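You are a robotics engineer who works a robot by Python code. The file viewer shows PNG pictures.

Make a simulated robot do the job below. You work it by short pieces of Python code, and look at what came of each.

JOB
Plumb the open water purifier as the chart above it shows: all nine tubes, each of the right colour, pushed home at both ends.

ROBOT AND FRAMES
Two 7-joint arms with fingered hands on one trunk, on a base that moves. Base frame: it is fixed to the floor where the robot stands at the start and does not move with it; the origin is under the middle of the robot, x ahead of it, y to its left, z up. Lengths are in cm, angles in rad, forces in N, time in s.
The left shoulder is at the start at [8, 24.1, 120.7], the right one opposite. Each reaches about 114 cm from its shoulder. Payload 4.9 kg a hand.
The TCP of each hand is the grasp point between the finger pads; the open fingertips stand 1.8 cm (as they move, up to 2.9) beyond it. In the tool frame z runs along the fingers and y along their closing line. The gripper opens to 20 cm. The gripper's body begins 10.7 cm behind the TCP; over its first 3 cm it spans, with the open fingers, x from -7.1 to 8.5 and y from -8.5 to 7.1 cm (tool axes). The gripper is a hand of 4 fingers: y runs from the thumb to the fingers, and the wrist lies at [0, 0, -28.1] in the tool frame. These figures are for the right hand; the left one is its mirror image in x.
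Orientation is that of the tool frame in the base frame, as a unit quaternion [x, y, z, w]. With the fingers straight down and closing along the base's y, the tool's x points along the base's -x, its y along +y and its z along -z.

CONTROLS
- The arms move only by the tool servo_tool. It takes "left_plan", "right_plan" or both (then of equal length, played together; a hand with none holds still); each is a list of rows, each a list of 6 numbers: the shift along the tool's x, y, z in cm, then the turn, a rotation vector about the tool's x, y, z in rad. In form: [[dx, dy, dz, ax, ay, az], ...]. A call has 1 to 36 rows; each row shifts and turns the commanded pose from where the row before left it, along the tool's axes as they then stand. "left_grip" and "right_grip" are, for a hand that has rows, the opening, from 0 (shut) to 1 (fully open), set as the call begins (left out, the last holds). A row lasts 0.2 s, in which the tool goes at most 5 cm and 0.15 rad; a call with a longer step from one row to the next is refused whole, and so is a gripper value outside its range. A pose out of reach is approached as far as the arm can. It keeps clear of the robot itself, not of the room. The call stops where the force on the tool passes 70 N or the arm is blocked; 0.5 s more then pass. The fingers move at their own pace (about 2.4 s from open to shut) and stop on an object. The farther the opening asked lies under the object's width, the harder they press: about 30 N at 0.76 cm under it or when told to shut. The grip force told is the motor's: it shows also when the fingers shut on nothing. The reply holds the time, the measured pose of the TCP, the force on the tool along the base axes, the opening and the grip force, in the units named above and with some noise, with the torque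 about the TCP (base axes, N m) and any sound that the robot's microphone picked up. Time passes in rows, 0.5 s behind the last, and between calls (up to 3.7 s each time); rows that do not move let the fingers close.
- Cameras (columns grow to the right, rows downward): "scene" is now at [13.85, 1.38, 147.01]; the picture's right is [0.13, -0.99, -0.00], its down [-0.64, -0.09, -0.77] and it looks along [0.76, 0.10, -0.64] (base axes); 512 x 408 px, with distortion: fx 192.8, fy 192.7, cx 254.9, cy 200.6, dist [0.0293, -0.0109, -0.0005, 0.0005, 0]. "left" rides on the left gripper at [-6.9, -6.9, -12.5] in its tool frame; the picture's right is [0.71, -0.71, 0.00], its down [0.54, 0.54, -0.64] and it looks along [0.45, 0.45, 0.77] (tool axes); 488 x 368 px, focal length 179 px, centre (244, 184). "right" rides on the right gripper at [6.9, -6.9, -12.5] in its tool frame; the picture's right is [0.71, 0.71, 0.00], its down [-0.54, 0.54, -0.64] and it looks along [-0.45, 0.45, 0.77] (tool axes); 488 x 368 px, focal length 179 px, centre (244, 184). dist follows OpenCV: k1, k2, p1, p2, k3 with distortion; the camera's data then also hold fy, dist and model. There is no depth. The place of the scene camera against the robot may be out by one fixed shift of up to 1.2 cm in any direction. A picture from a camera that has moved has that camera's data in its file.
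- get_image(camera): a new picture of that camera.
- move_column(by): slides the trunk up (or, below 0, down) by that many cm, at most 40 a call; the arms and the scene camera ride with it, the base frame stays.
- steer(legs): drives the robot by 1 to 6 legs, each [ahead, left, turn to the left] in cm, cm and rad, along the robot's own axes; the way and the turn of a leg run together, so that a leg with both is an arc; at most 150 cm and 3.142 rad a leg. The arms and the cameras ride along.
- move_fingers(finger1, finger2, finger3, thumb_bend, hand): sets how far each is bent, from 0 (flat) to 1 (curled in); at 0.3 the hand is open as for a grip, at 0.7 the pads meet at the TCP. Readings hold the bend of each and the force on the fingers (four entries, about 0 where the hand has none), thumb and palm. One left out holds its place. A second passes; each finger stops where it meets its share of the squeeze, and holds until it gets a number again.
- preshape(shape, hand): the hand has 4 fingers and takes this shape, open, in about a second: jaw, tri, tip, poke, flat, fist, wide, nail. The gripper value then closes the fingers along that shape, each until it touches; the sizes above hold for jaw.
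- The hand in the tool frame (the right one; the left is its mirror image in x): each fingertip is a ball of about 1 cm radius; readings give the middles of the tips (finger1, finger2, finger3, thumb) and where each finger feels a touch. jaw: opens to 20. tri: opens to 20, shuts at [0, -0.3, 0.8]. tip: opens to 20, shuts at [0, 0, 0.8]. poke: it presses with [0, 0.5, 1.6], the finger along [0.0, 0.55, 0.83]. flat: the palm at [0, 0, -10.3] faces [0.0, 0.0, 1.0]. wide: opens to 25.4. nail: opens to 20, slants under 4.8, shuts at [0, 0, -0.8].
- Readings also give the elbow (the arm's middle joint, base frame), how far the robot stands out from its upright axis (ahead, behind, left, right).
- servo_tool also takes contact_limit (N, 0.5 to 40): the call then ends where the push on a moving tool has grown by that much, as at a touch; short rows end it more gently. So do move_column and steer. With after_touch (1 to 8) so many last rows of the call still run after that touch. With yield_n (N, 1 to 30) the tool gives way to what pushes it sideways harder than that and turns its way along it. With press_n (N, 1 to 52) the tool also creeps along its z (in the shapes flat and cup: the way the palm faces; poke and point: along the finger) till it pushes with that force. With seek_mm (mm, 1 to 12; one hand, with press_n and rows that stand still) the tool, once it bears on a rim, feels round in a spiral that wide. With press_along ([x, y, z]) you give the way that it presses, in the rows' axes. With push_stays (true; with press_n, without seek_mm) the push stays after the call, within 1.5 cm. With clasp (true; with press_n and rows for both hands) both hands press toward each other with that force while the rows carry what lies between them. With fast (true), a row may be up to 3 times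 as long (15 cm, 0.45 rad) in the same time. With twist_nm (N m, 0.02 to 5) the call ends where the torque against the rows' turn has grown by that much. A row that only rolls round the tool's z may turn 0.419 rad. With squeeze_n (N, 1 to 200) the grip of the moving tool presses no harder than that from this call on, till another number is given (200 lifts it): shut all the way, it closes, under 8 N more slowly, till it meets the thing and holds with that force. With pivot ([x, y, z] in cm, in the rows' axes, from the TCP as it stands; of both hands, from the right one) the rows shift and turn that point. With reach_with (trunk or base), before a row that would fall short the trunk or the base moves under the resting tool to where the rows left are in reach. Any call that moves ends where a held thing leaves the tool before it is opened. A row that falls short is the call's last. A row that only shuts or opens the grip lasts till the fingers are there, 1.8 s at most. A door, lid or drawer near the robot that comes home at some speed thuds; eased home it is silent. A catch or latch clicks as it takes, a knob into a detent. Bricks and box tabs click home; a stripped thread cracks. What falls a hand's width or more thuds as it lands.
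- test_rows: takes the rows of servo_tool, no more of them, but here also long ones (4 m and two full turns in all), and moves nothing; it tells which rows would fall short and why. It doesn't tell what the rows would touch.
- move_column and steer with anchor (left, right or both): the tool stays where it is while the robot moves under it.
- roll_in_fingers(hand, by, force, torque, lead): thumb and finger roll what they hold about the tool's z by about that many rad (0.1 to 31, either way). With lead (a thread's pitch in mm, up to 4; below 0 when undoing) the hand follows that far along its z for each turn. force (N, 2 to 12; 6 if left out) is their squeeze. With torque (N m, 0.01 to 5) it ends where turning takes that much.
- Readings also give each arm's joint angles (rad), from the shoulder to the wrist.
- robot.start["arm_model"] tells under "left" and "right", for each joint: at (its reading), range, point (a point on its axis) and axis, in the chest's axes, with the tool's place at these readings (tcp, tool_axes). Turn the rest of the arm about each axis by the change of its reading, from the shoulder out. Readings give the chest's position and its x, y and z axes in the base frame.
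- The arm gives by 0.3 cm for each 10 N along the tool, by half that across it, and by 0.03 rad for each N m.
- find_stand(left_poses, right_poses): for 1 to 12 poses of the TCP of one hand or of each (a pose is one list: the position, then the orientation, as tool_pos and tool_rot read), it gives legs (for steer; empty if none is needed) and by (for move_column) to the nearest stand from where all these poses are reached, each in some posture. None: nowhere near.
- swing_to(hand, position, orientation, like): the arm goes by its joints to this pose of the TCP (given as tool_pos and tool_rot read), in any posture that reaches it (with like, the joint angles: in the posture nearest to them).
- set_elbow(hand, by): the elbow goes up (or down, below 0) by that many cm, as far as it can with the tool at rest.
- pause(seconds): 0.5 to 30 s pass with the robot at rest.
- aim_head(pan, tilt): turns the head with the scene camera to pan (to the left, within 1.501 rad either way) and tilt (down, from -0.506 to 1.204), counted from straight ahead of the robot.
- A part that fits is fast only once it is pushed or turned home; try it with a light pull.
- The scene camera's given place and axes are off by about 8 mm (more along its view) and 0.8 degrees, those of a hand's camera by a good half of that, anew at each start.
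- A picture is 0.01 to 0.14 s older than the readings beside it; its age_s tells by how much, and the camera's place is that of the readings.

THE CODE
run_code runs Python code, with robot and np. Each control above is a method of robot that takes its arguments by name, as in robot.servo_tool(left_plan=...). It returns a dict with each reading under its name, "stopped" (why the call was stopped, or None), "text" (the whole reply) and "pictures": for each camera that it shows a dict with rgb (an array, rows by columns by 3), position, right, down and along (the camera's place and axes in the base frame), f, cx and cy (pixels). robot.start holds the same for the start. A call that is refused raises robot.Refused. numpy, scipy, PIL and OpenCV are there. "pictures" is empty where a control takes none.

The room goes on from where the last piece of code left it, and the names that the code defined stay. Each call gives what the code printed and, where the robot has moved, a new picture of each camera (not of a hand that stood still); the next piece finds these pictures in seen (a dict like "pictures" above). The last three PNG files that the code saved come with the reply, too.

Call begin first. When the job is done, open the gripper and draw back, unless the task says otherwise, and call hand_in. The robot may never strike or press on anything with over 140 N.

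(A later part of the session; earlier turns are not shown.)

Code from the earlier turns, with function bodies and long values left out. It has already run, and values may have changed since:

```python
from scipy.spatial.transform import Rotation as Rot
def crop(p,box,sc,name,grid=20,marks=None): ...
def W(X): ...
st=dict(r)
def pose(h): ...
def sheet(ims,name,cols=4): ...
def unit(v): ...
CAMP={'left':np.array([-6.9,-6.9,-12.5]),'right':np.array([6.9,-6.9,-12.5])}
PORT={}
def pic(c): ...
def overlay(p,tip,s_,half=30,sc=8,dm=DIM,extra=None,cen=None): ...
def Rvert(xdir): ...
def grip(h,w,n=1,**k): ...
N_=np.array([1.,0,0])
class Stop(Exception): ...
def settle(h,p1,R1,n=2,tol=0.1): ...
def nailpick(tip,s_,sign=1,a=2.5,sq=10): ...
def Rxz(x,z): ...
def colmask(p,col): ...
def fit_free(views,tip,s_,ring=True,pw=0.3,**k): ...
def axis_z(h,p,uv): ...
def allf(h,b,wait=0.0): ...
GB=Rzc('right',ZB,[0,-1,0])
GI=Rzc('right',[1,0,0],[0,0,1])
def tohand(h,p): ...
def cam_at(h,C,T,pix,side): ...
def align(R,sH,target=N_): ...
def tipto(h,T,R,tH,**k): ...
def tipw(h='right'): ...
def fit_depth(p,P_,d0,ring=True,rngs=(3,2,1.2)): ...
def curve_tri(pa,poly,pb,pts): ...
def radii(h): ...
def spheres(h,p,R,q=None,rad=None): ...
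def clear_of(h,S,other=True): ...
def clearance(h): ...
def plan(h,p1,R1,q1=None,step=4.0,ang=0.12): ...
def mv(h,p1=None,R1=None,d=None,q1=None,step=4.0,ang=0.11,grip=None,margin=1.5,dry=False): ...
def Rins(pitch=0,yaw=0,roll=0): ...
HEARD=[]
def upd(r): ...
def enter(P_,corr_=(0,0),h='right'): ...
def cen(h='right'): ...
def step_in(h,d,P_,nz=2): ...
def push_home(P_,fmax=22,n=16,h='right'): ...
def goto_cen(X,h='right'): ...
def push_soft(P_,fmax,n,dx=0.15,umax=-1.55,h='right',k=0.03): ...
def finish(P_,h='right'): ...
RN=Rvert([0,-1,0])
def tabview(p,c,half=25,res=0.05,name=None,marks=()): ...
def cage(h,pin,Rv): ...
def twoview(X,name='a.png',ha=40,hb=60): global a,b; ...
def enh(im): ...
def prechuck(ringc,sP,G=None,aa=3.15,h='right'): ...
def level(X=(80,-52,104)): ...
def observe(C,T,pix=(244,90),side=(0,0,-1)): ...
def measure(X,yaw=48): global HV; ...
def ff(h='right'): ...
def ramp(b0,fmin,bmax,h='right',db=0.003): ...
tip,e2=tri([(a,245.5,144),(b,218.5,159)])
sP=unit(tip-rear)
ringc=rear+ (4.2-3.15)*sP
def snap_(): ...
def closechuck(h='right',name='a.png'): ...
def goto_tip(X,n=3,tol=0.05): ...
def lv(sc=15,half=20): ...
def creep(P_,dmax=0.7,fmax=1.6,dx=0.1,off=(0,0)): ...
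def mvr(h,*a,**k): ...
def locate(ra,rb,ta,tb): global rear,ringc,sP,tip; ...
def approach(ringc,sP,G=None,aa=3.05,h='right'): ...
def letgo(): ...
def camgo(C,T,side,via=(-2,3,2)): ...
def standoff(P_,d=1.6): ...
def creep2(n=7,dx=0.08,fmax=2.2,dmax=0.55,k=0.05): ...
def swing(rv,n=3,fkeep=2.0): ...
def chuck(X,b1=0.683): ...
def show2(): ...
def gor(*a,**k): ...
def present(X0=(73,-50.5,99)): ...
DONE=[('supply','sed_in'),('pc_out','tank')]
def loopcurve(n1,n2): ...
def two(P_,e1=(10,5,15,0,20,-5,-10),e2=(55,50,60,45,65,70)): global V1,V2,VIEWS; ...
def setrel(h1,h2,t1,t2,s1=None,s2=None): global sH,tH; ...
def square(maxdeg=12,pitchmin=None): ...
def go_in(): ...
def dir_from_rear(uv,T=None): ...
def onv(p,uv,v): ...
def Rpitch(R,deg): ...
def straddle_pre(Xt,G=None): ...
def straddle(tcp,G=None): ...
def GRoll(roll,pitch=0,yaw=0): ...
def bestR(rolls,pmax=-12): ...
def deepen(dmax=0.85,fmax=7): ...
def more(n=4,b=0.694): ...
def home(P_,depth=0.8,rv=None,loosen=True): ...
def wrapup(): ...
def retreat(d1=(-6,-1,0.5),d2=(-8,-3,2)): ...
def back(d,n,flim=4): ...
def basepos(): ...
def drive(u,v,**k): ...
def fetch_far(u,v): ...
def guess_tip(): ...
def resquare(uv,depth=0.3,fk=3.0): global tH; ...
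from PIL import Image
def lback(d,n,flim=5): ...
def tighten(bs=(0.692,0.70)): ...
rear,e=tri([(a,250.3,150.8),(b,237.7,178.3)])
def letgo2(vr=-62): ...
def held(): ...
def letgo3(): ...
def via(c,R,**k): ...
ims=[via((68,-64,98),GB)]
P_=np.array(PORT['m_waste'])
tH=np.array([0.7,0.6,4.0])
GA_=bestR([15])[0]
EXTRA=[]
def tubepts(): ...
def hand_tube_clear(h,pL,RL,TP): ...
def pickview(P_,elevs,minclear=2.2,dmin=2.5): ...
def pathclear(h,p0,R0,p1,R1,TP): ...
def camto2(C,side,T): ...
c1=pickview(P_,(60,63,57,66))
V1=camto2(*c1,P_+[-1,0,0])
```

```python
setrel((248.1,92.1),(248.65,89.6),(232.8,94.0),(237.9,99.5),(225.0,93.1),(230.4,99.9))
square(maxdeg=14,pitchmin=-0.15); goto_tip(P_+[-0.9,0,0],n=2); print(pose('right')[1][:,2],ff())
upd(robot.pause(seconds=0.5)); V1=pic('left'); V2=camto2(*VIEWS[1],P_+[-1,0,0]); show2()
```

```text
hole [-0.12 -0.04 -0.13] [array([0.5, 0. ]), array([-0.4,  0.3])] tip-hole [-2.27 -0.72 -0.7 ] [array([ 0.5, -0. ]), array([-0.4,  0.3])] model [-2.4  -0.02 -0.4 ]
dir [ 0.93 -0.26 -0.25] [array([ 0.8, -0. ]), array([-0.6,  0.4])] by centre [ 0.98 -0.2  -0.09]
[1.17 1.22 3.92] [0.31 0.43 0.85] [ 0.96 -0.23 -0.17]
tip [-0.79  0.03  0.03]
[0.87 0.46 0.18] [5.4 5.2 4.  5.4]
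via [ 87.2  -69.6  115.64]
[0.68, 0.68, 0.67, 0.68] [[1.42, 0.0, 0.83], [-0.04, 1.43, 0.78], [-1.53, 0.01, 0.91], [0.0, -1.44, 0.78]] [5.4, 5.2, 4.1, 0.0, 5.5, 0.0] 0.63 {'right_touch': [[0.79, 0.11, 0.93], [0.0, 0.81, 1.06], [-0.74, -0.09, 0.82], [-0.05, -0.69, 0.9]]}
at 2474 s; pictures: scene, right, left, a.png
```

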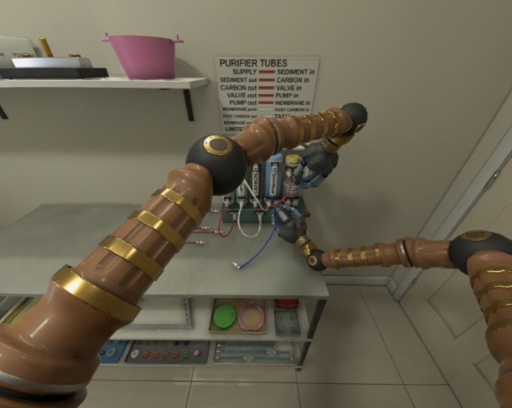

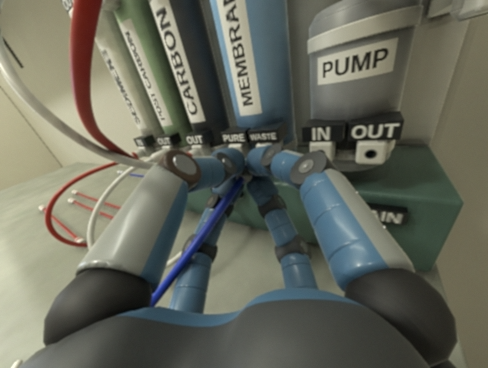

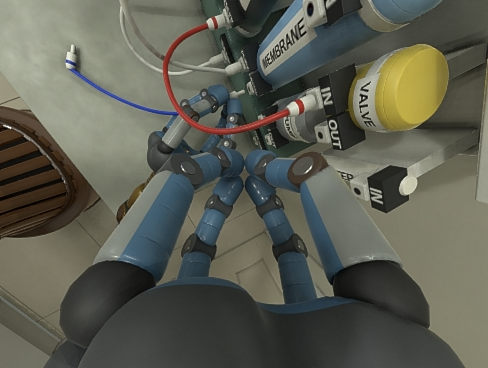

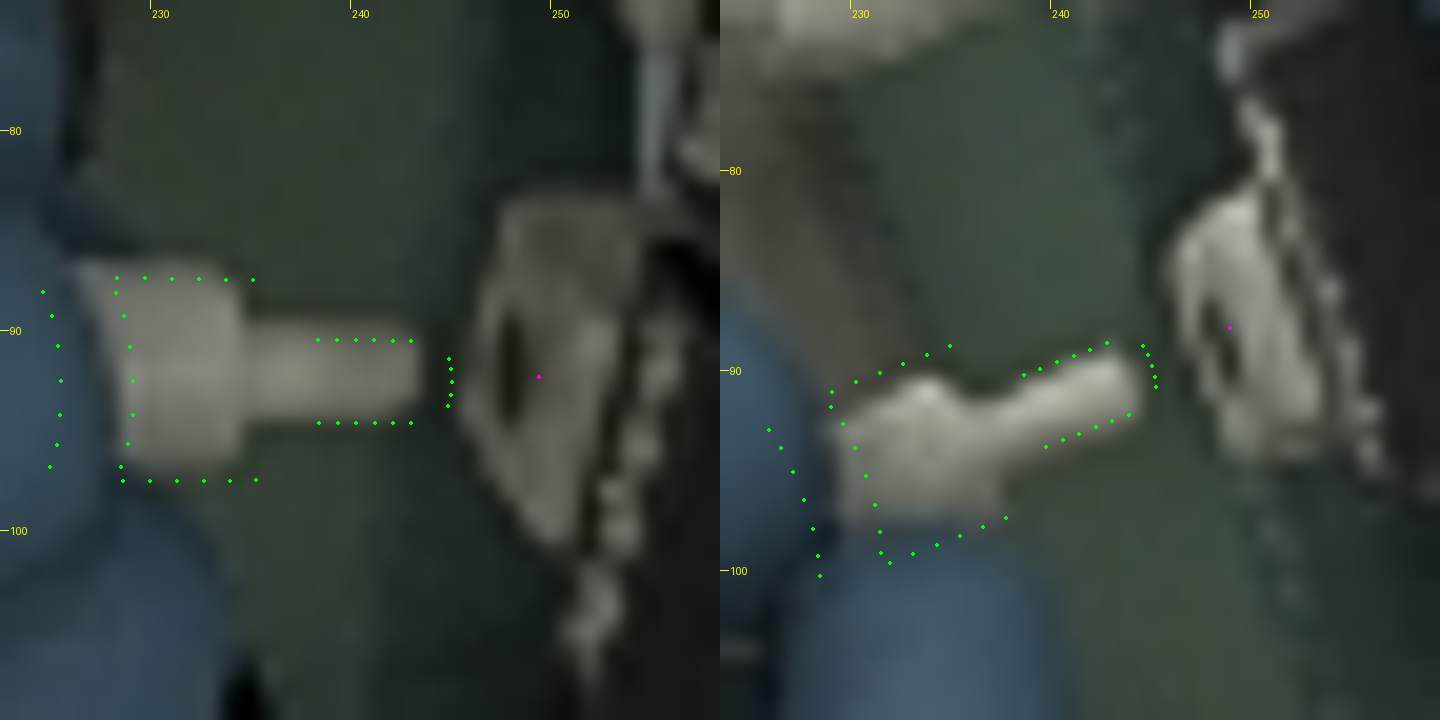

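```python
setrel((248.0,92.0),(248.6,88.5),(242.8,91.9),(243.9,90.65),(234.3,91.75),(236.0,93.5))
square(pitchmin=-0.03); go_in()
```

```text
hole [-0.1  -0.06 -0.21] [array([ 0.4, -0. ]), array([-0.3,  0.2])] tip-hole [-0.9  -0.01 -0.05] [array([ 0.3, -0. ]), array([-0.2,  0.2])] model [-0.86 -0.03  0.01]
dir [ 1.   -0.05 -0.05] [array([ 0.2, -0. ]), array([-0.1,  0.1])] by centre [1.   0.01 0.03]
[1.11 1.25 3.89] [0.32 0.41 0.86] [ 1.   -0.02 -0.01]
tip [-0.31  0.01  0.01]
[-0.38  0.01  0.1 ] [-0.22 -0.17 -0.05] [5.3 5.2 4.1 5.4]
[-0.28  0.06  0.1 ] [-0.18 -0.26  0.12] [5.3 5.3 4.  5.4]
[-0.06  0.15 -0.05] [ 0.   -0.16 -0.06] [5.3 5.2 4.1 5.4]
[-0.09 -0.07 -0.04] [-0.07  0.05  0.13] [5.4 5.2 4.1 5.4]
[ 0.09  0.02 -0.09] [ 0.05  0.14 -0.23] [5.4 5.2 4.1 5.4]
[ 0.14  0.08 -0.1 ] [ 0.13 -0.04  0.26] [5.4 5.1 4.1 5.3]
[ 0.14  0.08 -0.1 ] [-0.4  -0.08 -0.27] [5.4 5.2 4.1 5.4]
[ 0.36 -0.01 -0.07] [-0.21  0.43 -0.26] [5.1 5.2 4.2 5.3]
[ 0.32  0.02 -0.13] [-1.22  0.02  0.16] [5.9 5.5 4.2 5.7]
[ 0.39 -0.01 -0.24] [-1.69 -0.42  0.23] [6.  5.3 4.2 5.8]
[ 0.45  0.   -0.12] [-2.43 -0.1  -0.28] [5.7 5.7 4.3 6.1]
at 2486 s; pictures: scene, right, a.png
```

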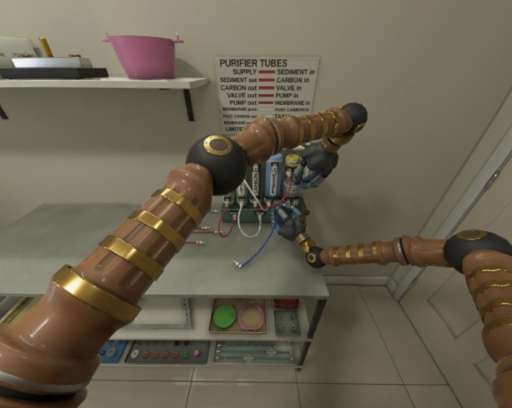

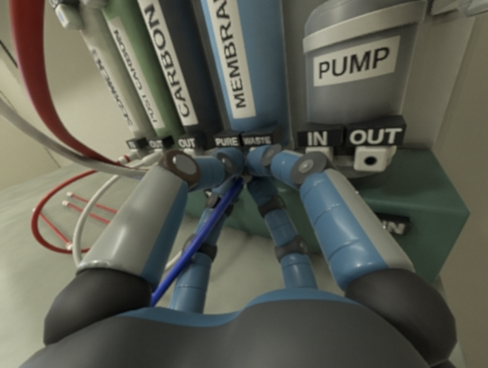

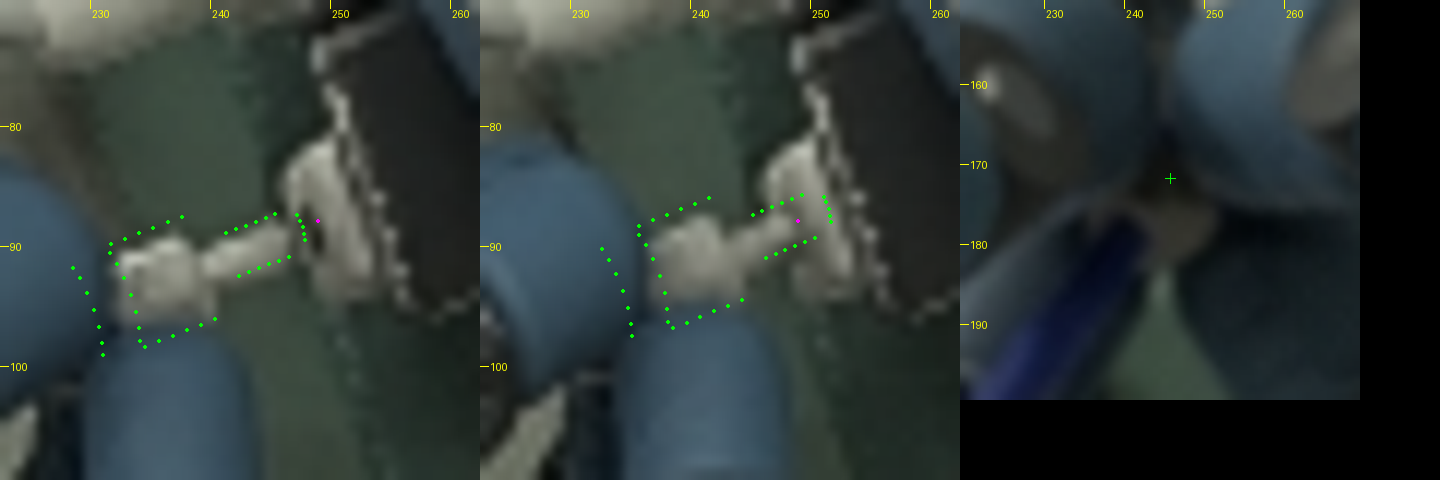

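```python
dp=deepen(dmax=0.95,fmax=8)
```

```text
[ 0.57 -0.06 -0.14] [-3.07 -0.32 -0.61] [3.4 3.6 3.1 2.9]
slip, tightened [ 6.7  9.1  7.1 10. ]
fit 14.45488211166027 0.44999999999999984
at 2489 s; pictures: scene, a.png
```

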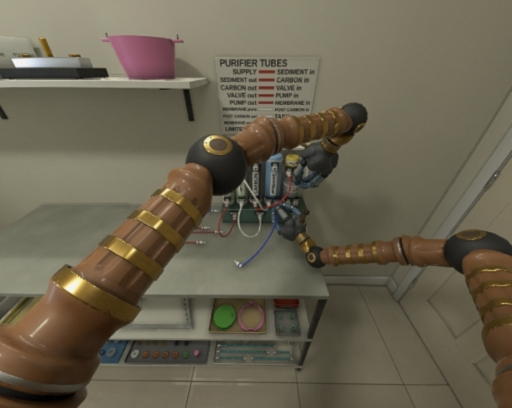

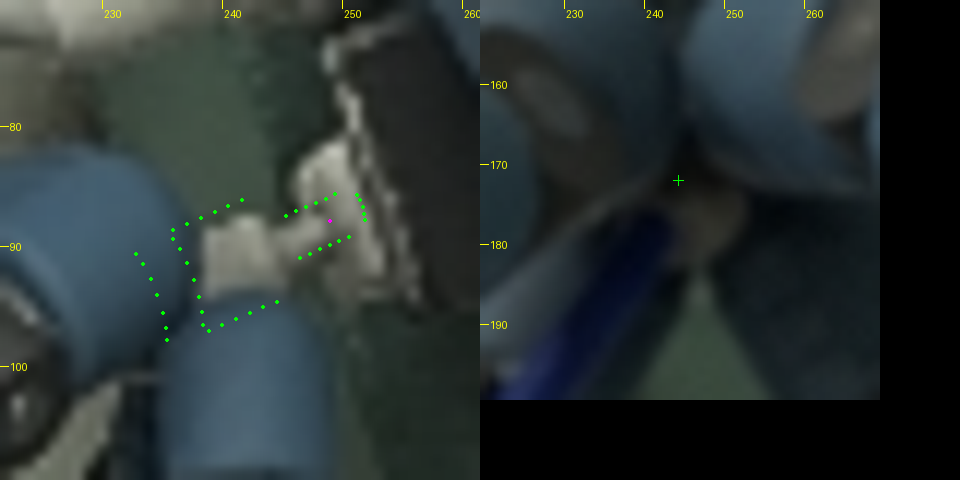

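```python
d,F=creep2(6,dx=0.11,fmax=8.5,dmax=9,k=0.04); print(HEARD,cen()-P_,radii('right'),st.get('right_touch'))
p=pic('left'); sc,dp=fit_depth(p,P_,0.8); print('fit',sc,dp)
sheet([overlay(p,P_+[dp,0,0],N_,extra=[P_],cen=P_+[-1.3,0,0],half=20,sc=12),snap_()],'a.png',2)
```

```text
[ 0.78 -0.17 -0.04] [-1.39 -0.5  -1.78] [3.6 5.5 3.7 3.4]
[ 0.88  0.2  -0.28] [-3.26  0.37  0.35] [1.5 7.8 4.8 7.8]
[ 0.94  0.28 -0.15] [-2.86 -2.34  3.25] [0.  2.6 2.1 3. ]
[ 1.01 -0.33  0.11] [-2.55 -1.72  1.16] [7.2 0.1 0.1 7.4]
[ 1.26 -0.   -0.07] [-3.32  0.19  1.45] [2.2 0.  0.  3.4]
[ 1.31 -0.06  0.1 ] [-2.71 -0.71  0.55] [2.4 0.  6.6 3.8]
[] [-2.15 -0.08 -0.02] [1.31 1.78 1.73 1.43] [[0.58, 0.09, 1.12], None, [-0.61, 0.9, 0.77], [-0.21, -0.8, 0.74]]
fit 8.133784892947174 0.45
at 2496 s; pictures: scene, right, a.png
```

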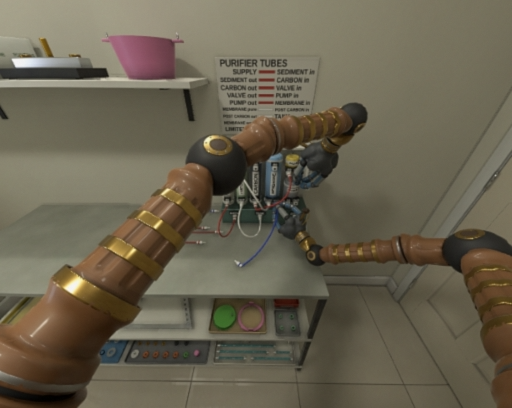

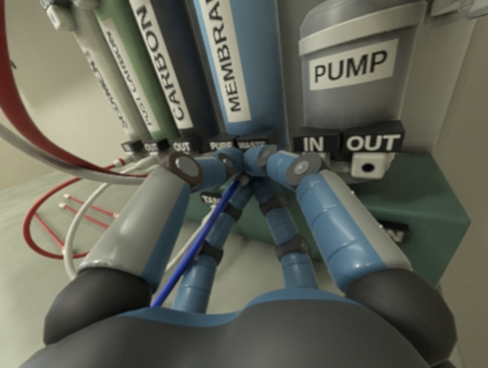

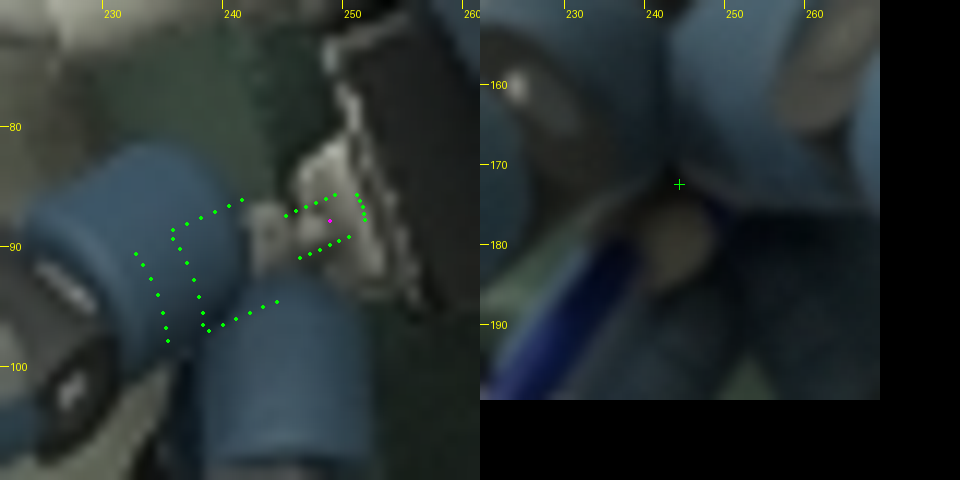

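```python
V2=pic('left'); V1=camto2(*c1,P_+[-1,0,0]); print(W(st['right_mean force']),ff())
sheet([overlay(p,P_+[0.7,0,0],N_,extra=[P_],cen=P_+[-1.3,0,0],half=18,sc=20) for p in (V1,V2)],'a.png',2)
```

```text
via [ 87.15 -69.68 115.74]
[-0.54 -0.45  0.94] [2.2 0.1 0.1 4.7]
at 2500 s; pictures: scene, left, a.png
```

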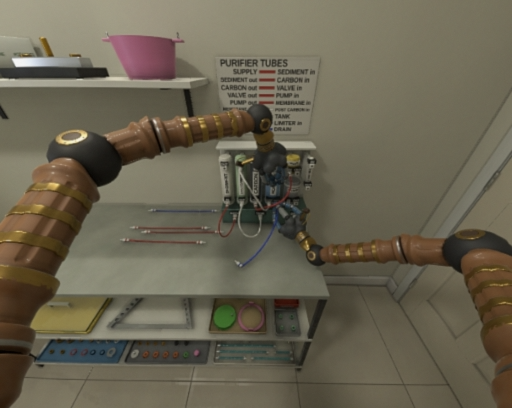

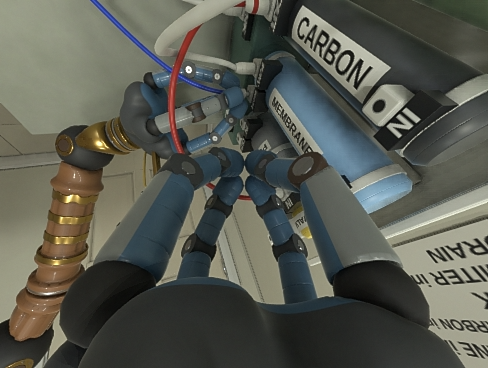

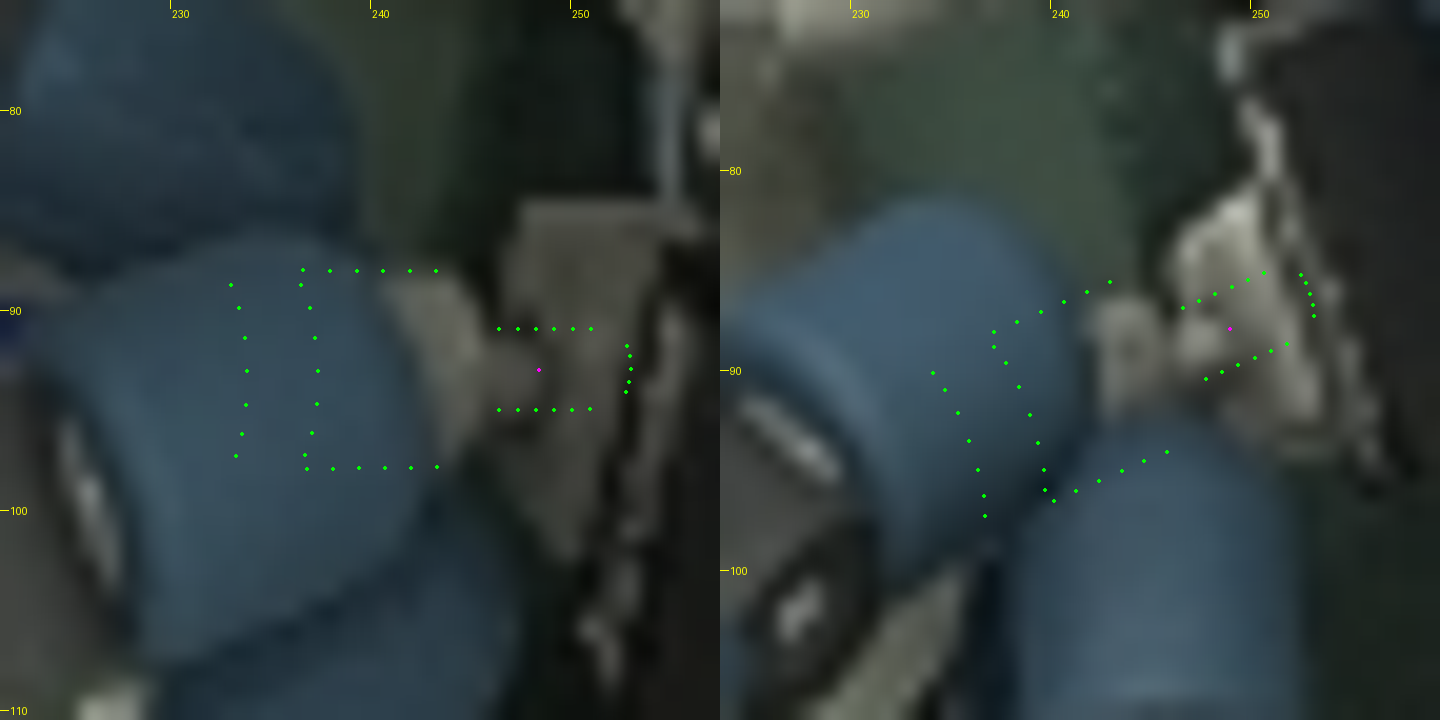

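```python
print(home(P_,0.85,rv=[0,7,-10]))
```

```text
[ 8.7  8.4  6.2 13.1] [1.06 1.77 1.38 0.91] [-7.45 -1.36  0.59] []
[-3.4   0.04  0.02] [-9.42 -1.62  1.21] [6.1, 5.9, 5.7, 9.3]
[-3.36 -0.03 -0.01] [-12.01  -1.95   0.37] [10.7, 6.2, 7.3, 8.6]
[-3.25  0.02  0.15] [-12.87  -0.63   1.01] [8.3, 9.7, 7.8, 10.4]
[-3.23  0.03  0.14] [-16.97  -1.27   2.23] [10.1, 9.9, 8.4, 11.3]
heard snap
[-2.85  0.05  0.21] [-14.78  -0.62   1.45] [9.4, 9.6, 8.4, 9.7]
['snap']
[-2.89  0.04  0.25] [-6.22 -0.09  0.04] [7.8, 8.7, 7.6, 7.8]
[-3.09 -0.05  0.21] [ 0.42 -0.45  0.38] [7.7, 5.9, 5.9, 4.6]
[-3.13 -0.05  0.2 ] [ 2.34 -0.68  0.71] [7.5, 5.6, 5.4, 4.3]
[-3.25 -0.06  0.16] [ 4.06  0.07 -0.36] [5.9, 6.2, 3.1, 0.0]
pull 4.05877558399116 moved -0.3977156424246999
held True
fit (np.float64(28.152756092160246), np.float64(1.3500000000000005))
True
at 2521 s; pictures: scene, right, a.png, b.png
```

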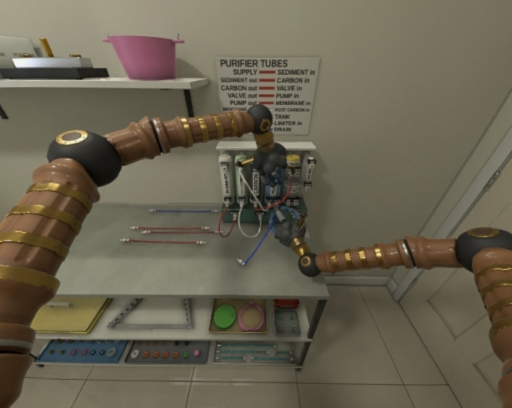

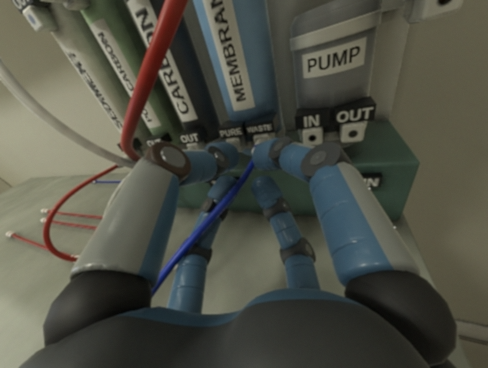

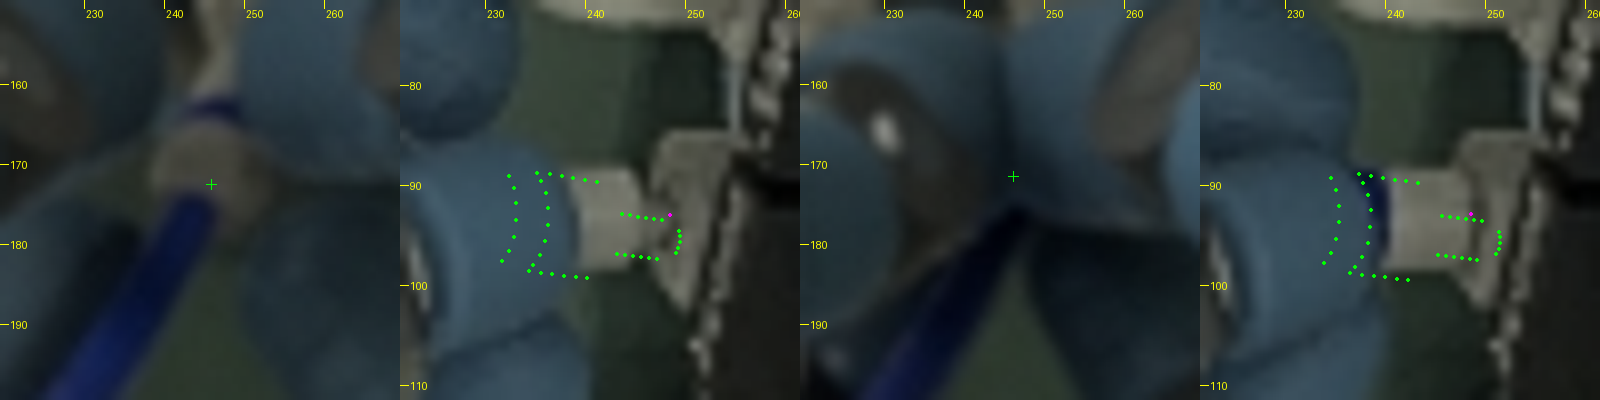

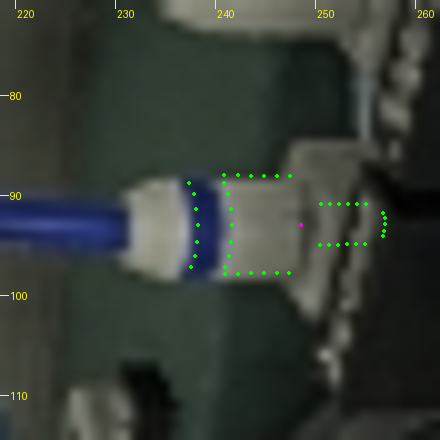

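```python
lback([-5,4,6],2)
grip('right',4.5,3); back([-5,-2,0],5); back([-6,-3,0.5],4)
def park():
    mvr('right',[72,-74,100],GI); mvr('right',[68,-77,102],GB); mvr('right',[66,-84,102],GB)
park()
mvr('left',[76,-40,120],RN,step=3); mvr('left',[80,-10,110],RN,step=3); mvr('left',[84,-3,102],RN)
upd(robot.preshape(shape='nail',hand='left')); grip('left',2.2,3)
tabview(pic('left'),[86,-6],name='a.png',marks=[(85.2,-2)])
```

```text
[ 87.9  -62.38 114.21] [-0.01  0.26  0.05]
[ 85.54 -60.5  117.36] [-0.12  0.42  0.31]
at 2555 s; pictures: scene, right, left, a.png
```

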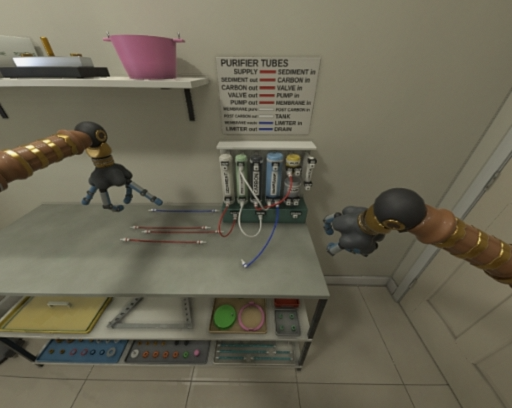

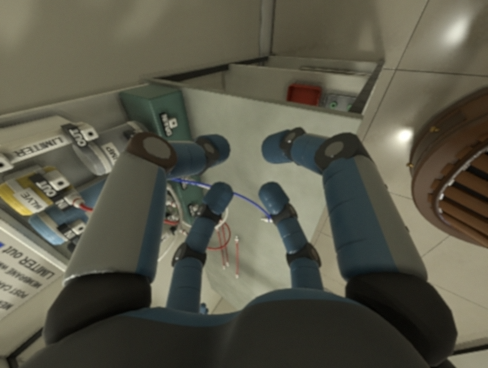

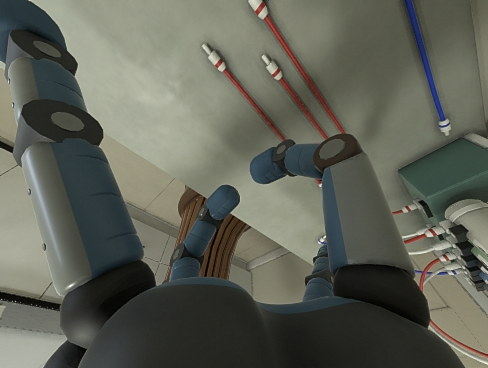

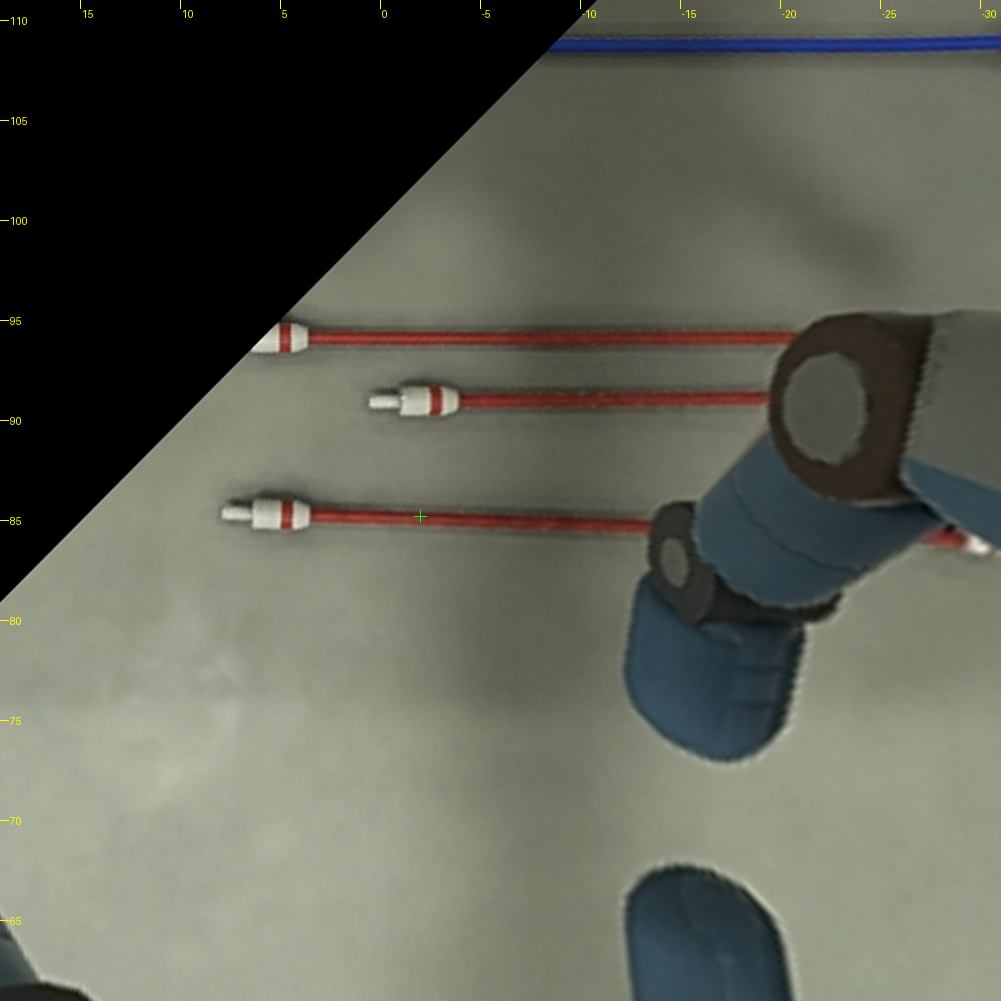

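```python
cage('left',[85.1,-2.0],RN); i0=crop(pic('left'),(120,60,370,260),2,None,grid=40)
mvr('left',[82,-8,98],RN,step=2); i1=crop(pic('left'),(120,60,370,260),2,None,grid=40)
sheet([i0,i1],'b.png',2)
present(); twoview([72.8,-50,97.5],ha=25,hb=35)
```

```text
[85.02 -1.96 80.31]
[0.0, 0.71, 0.0, 0.6] [[-14.51, 0.03, -1.33], [-0.04, 2.15, -0.78], [14.57, 0.01, -1.21], [0.01, -2.09, -0.81]] [0.1, 0.6, 0.1, 0.0, 0.6, 0.0] 2.29 {'left_touch': [None, [0.03, 2.09, 0.04], None, [0.01, -2.15, 0.13]]}
[85.14 -2.06 80.38]
[0.11, 0.74, 0.0, 0.65] [[-13.86, -0.03, -0.73], [0.03, 1.02, -0.65], [14.08, 0.0, -0.9], [-0.01, -0.88, -0.6]] [1.3, 0.1, 0.1, 0.1, 0.3, 0.1] 0.0 {'left_touch': [[-13.82, -0.01, 0.3], None, None, None]}
[0.26, 0.74, 0.18, 0.66] [[-11.68, -0.02, 0.63], [0.03, 1.02, -0.65], [12.55, -0.03, 0.28], [-0.01, -0.88, -0.6]] [0.1, 0.0, 0.0, 0.1, 0.0, 0.0] 0.0 {}
at 2583 s; pictures: scene, right, left, b.png, a.png
```

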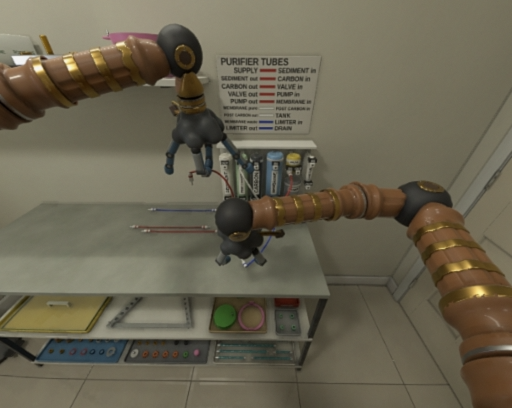

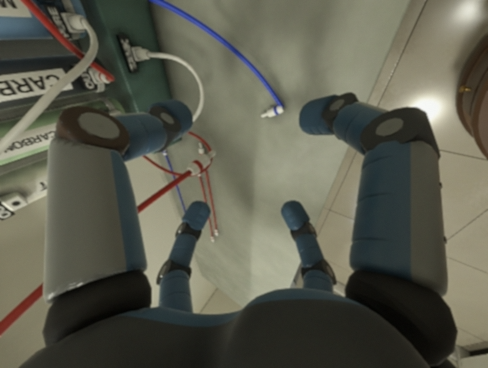

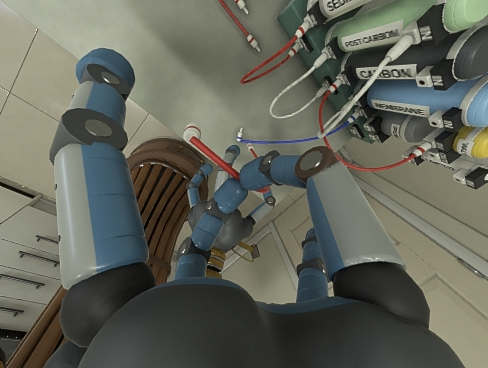

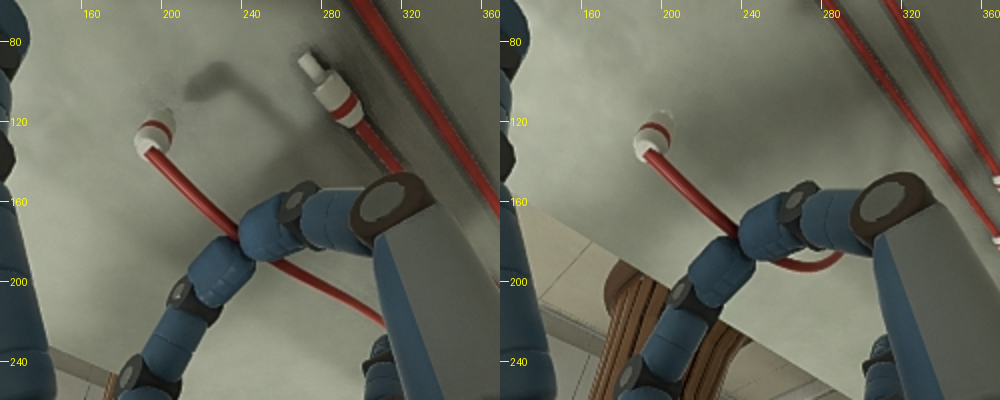

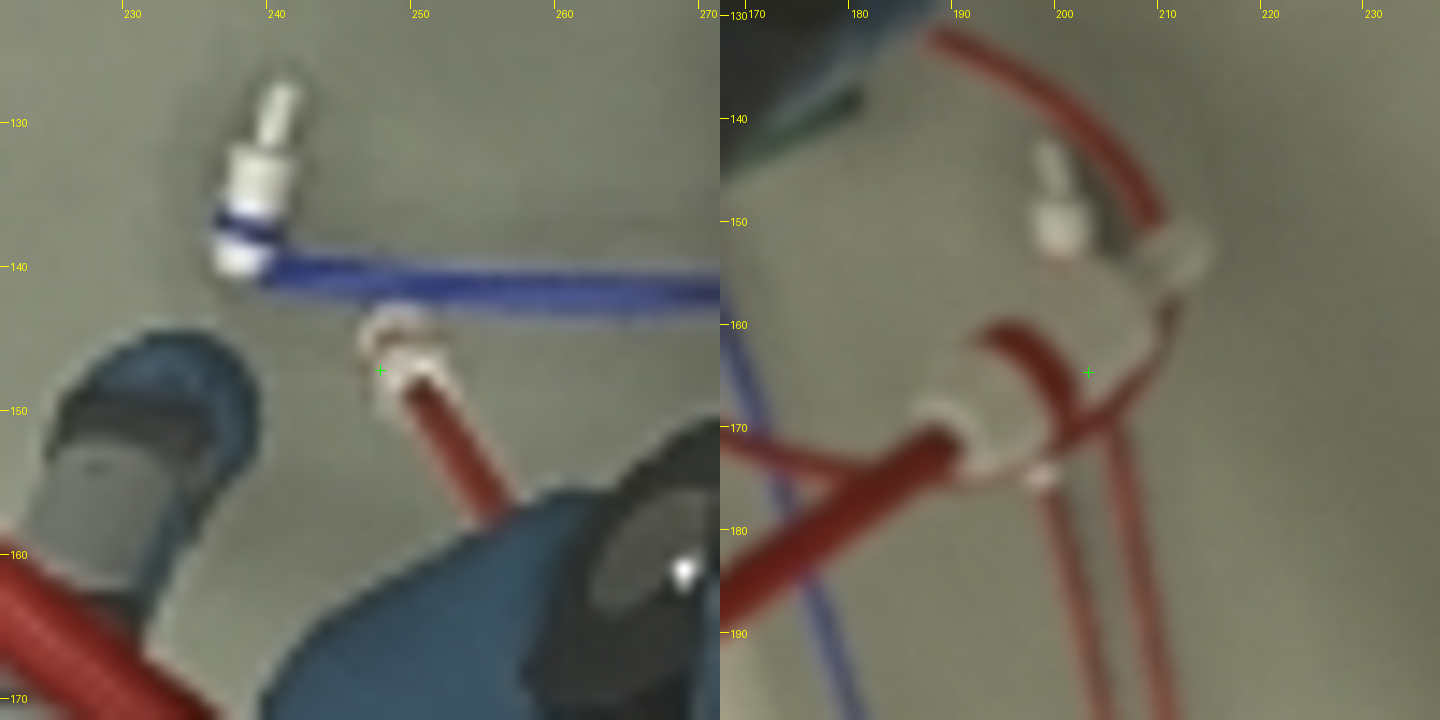

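```python
locate((250.7,148.6),(188.4,171.8),(248.0,143.3),(213.5,152.5))
if abs(np.linalg.norm(rear-tip)-4.2)<0.5: approach(ringc,sP,aa=3.45)
```

```text
[ 73.21 -49.97  99.41] [array([ 0.2, -0. ]), array([0.3, 0.2])] [ 73.26 -50.27  95.08] [array([ 0., -0.]), array([0., 0.])] 4.341120809517376
[ 0.01 -0.07 -1.  ] [ 73.22 -50.04  98.36]
[ 73.24 -50.18  98.61]
at 2589 s; pictures: scene, right, b.png, a.png
```

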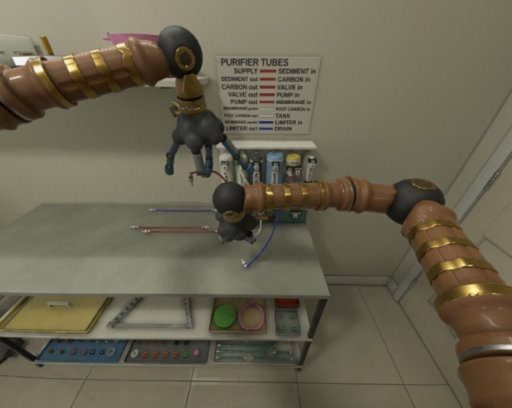

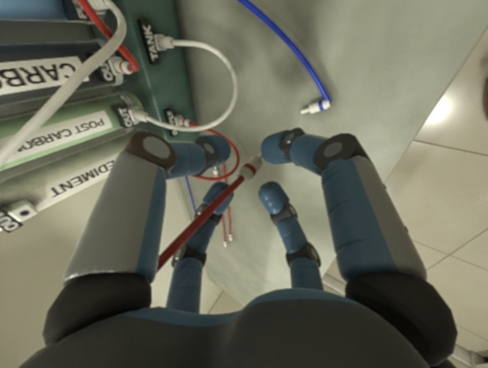

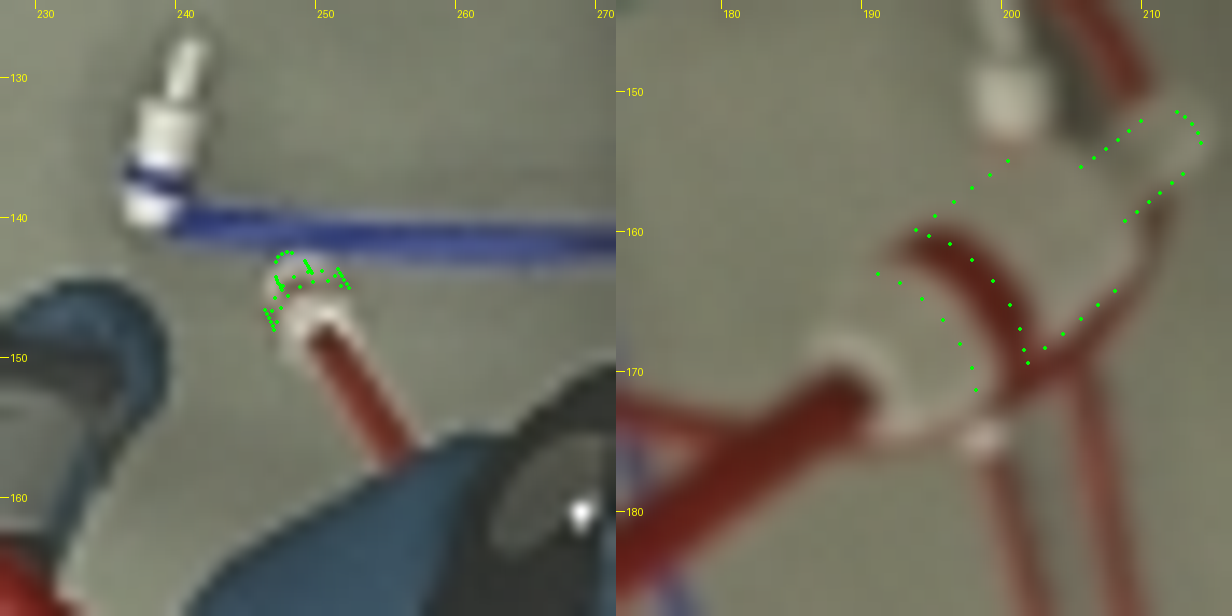

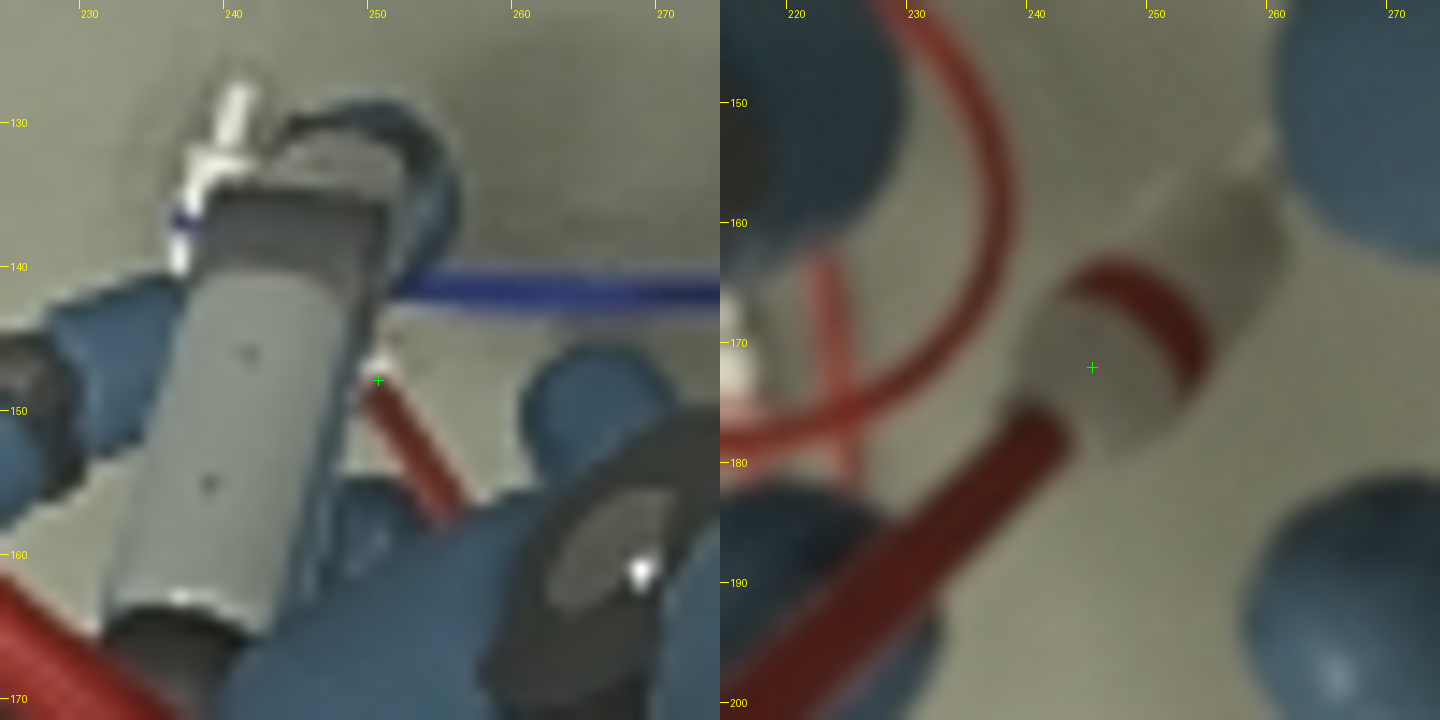

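```python
chuck(cen()+np.array([-0.09,0,0.06]),b1=0.685)
if ff().min()>1.5: letgo3()
```

```text
[2.6 2.1 3.4 2.7] [1.32 1.45 1.48 1.5 ] [[0.68, -0.01, 1.21], [0.07, 0.65, 1.13], [-0.67, -0.18, 0.88], [0.0, -0.66, 0.81]]
[2.5 2.  3.5 2.7] [1.32 1.45 1.48 1.5 ] [[0.56, -0.02, 1.05], [-0.07, 0.55, 1.13], [-0.73, -0.11, 0.89], [-0.06, -0.71, 0.77]]
[ 72.97 -50.06  98.71]
right 23.3 [2.6 2.  3.5 2.7]
left 21.2 [2.6 1.8 3.3 2.7]
right 23.8 [2.6 1.8 3.4 2.7]
left 21.3 [2.6 1.9 3.4 2.7]
right 23.2 [2.5 1.9 3.4 2.7]
left 20.7 [2.8 1.9 3.3 2.7]
right 21.3 [2.6 1.9 3.3 2.7]
left 21.4 [2.7 2.1 3.2 2.6]
[0.68, 0.68, 0.68, 0.68] [[1.32, 0.01, 0.81], [-0.12, 1.45, 0.81], [-1.48, -0.12, 0.85], [-0.01, -1.5, 0.78]] [2.6, 2.0, 3.1, 0.0, 2.7, 0.0] 0.57 {'right_touch': [[0.56, -0.04, 1.1], [0.02, 0.58, 1.03], [-0.68, -0.1, 0.76], [-0.01, -0.76, 0.82]]}
at 2620 s; pictures: scene, right, left, a.png, b.png
```

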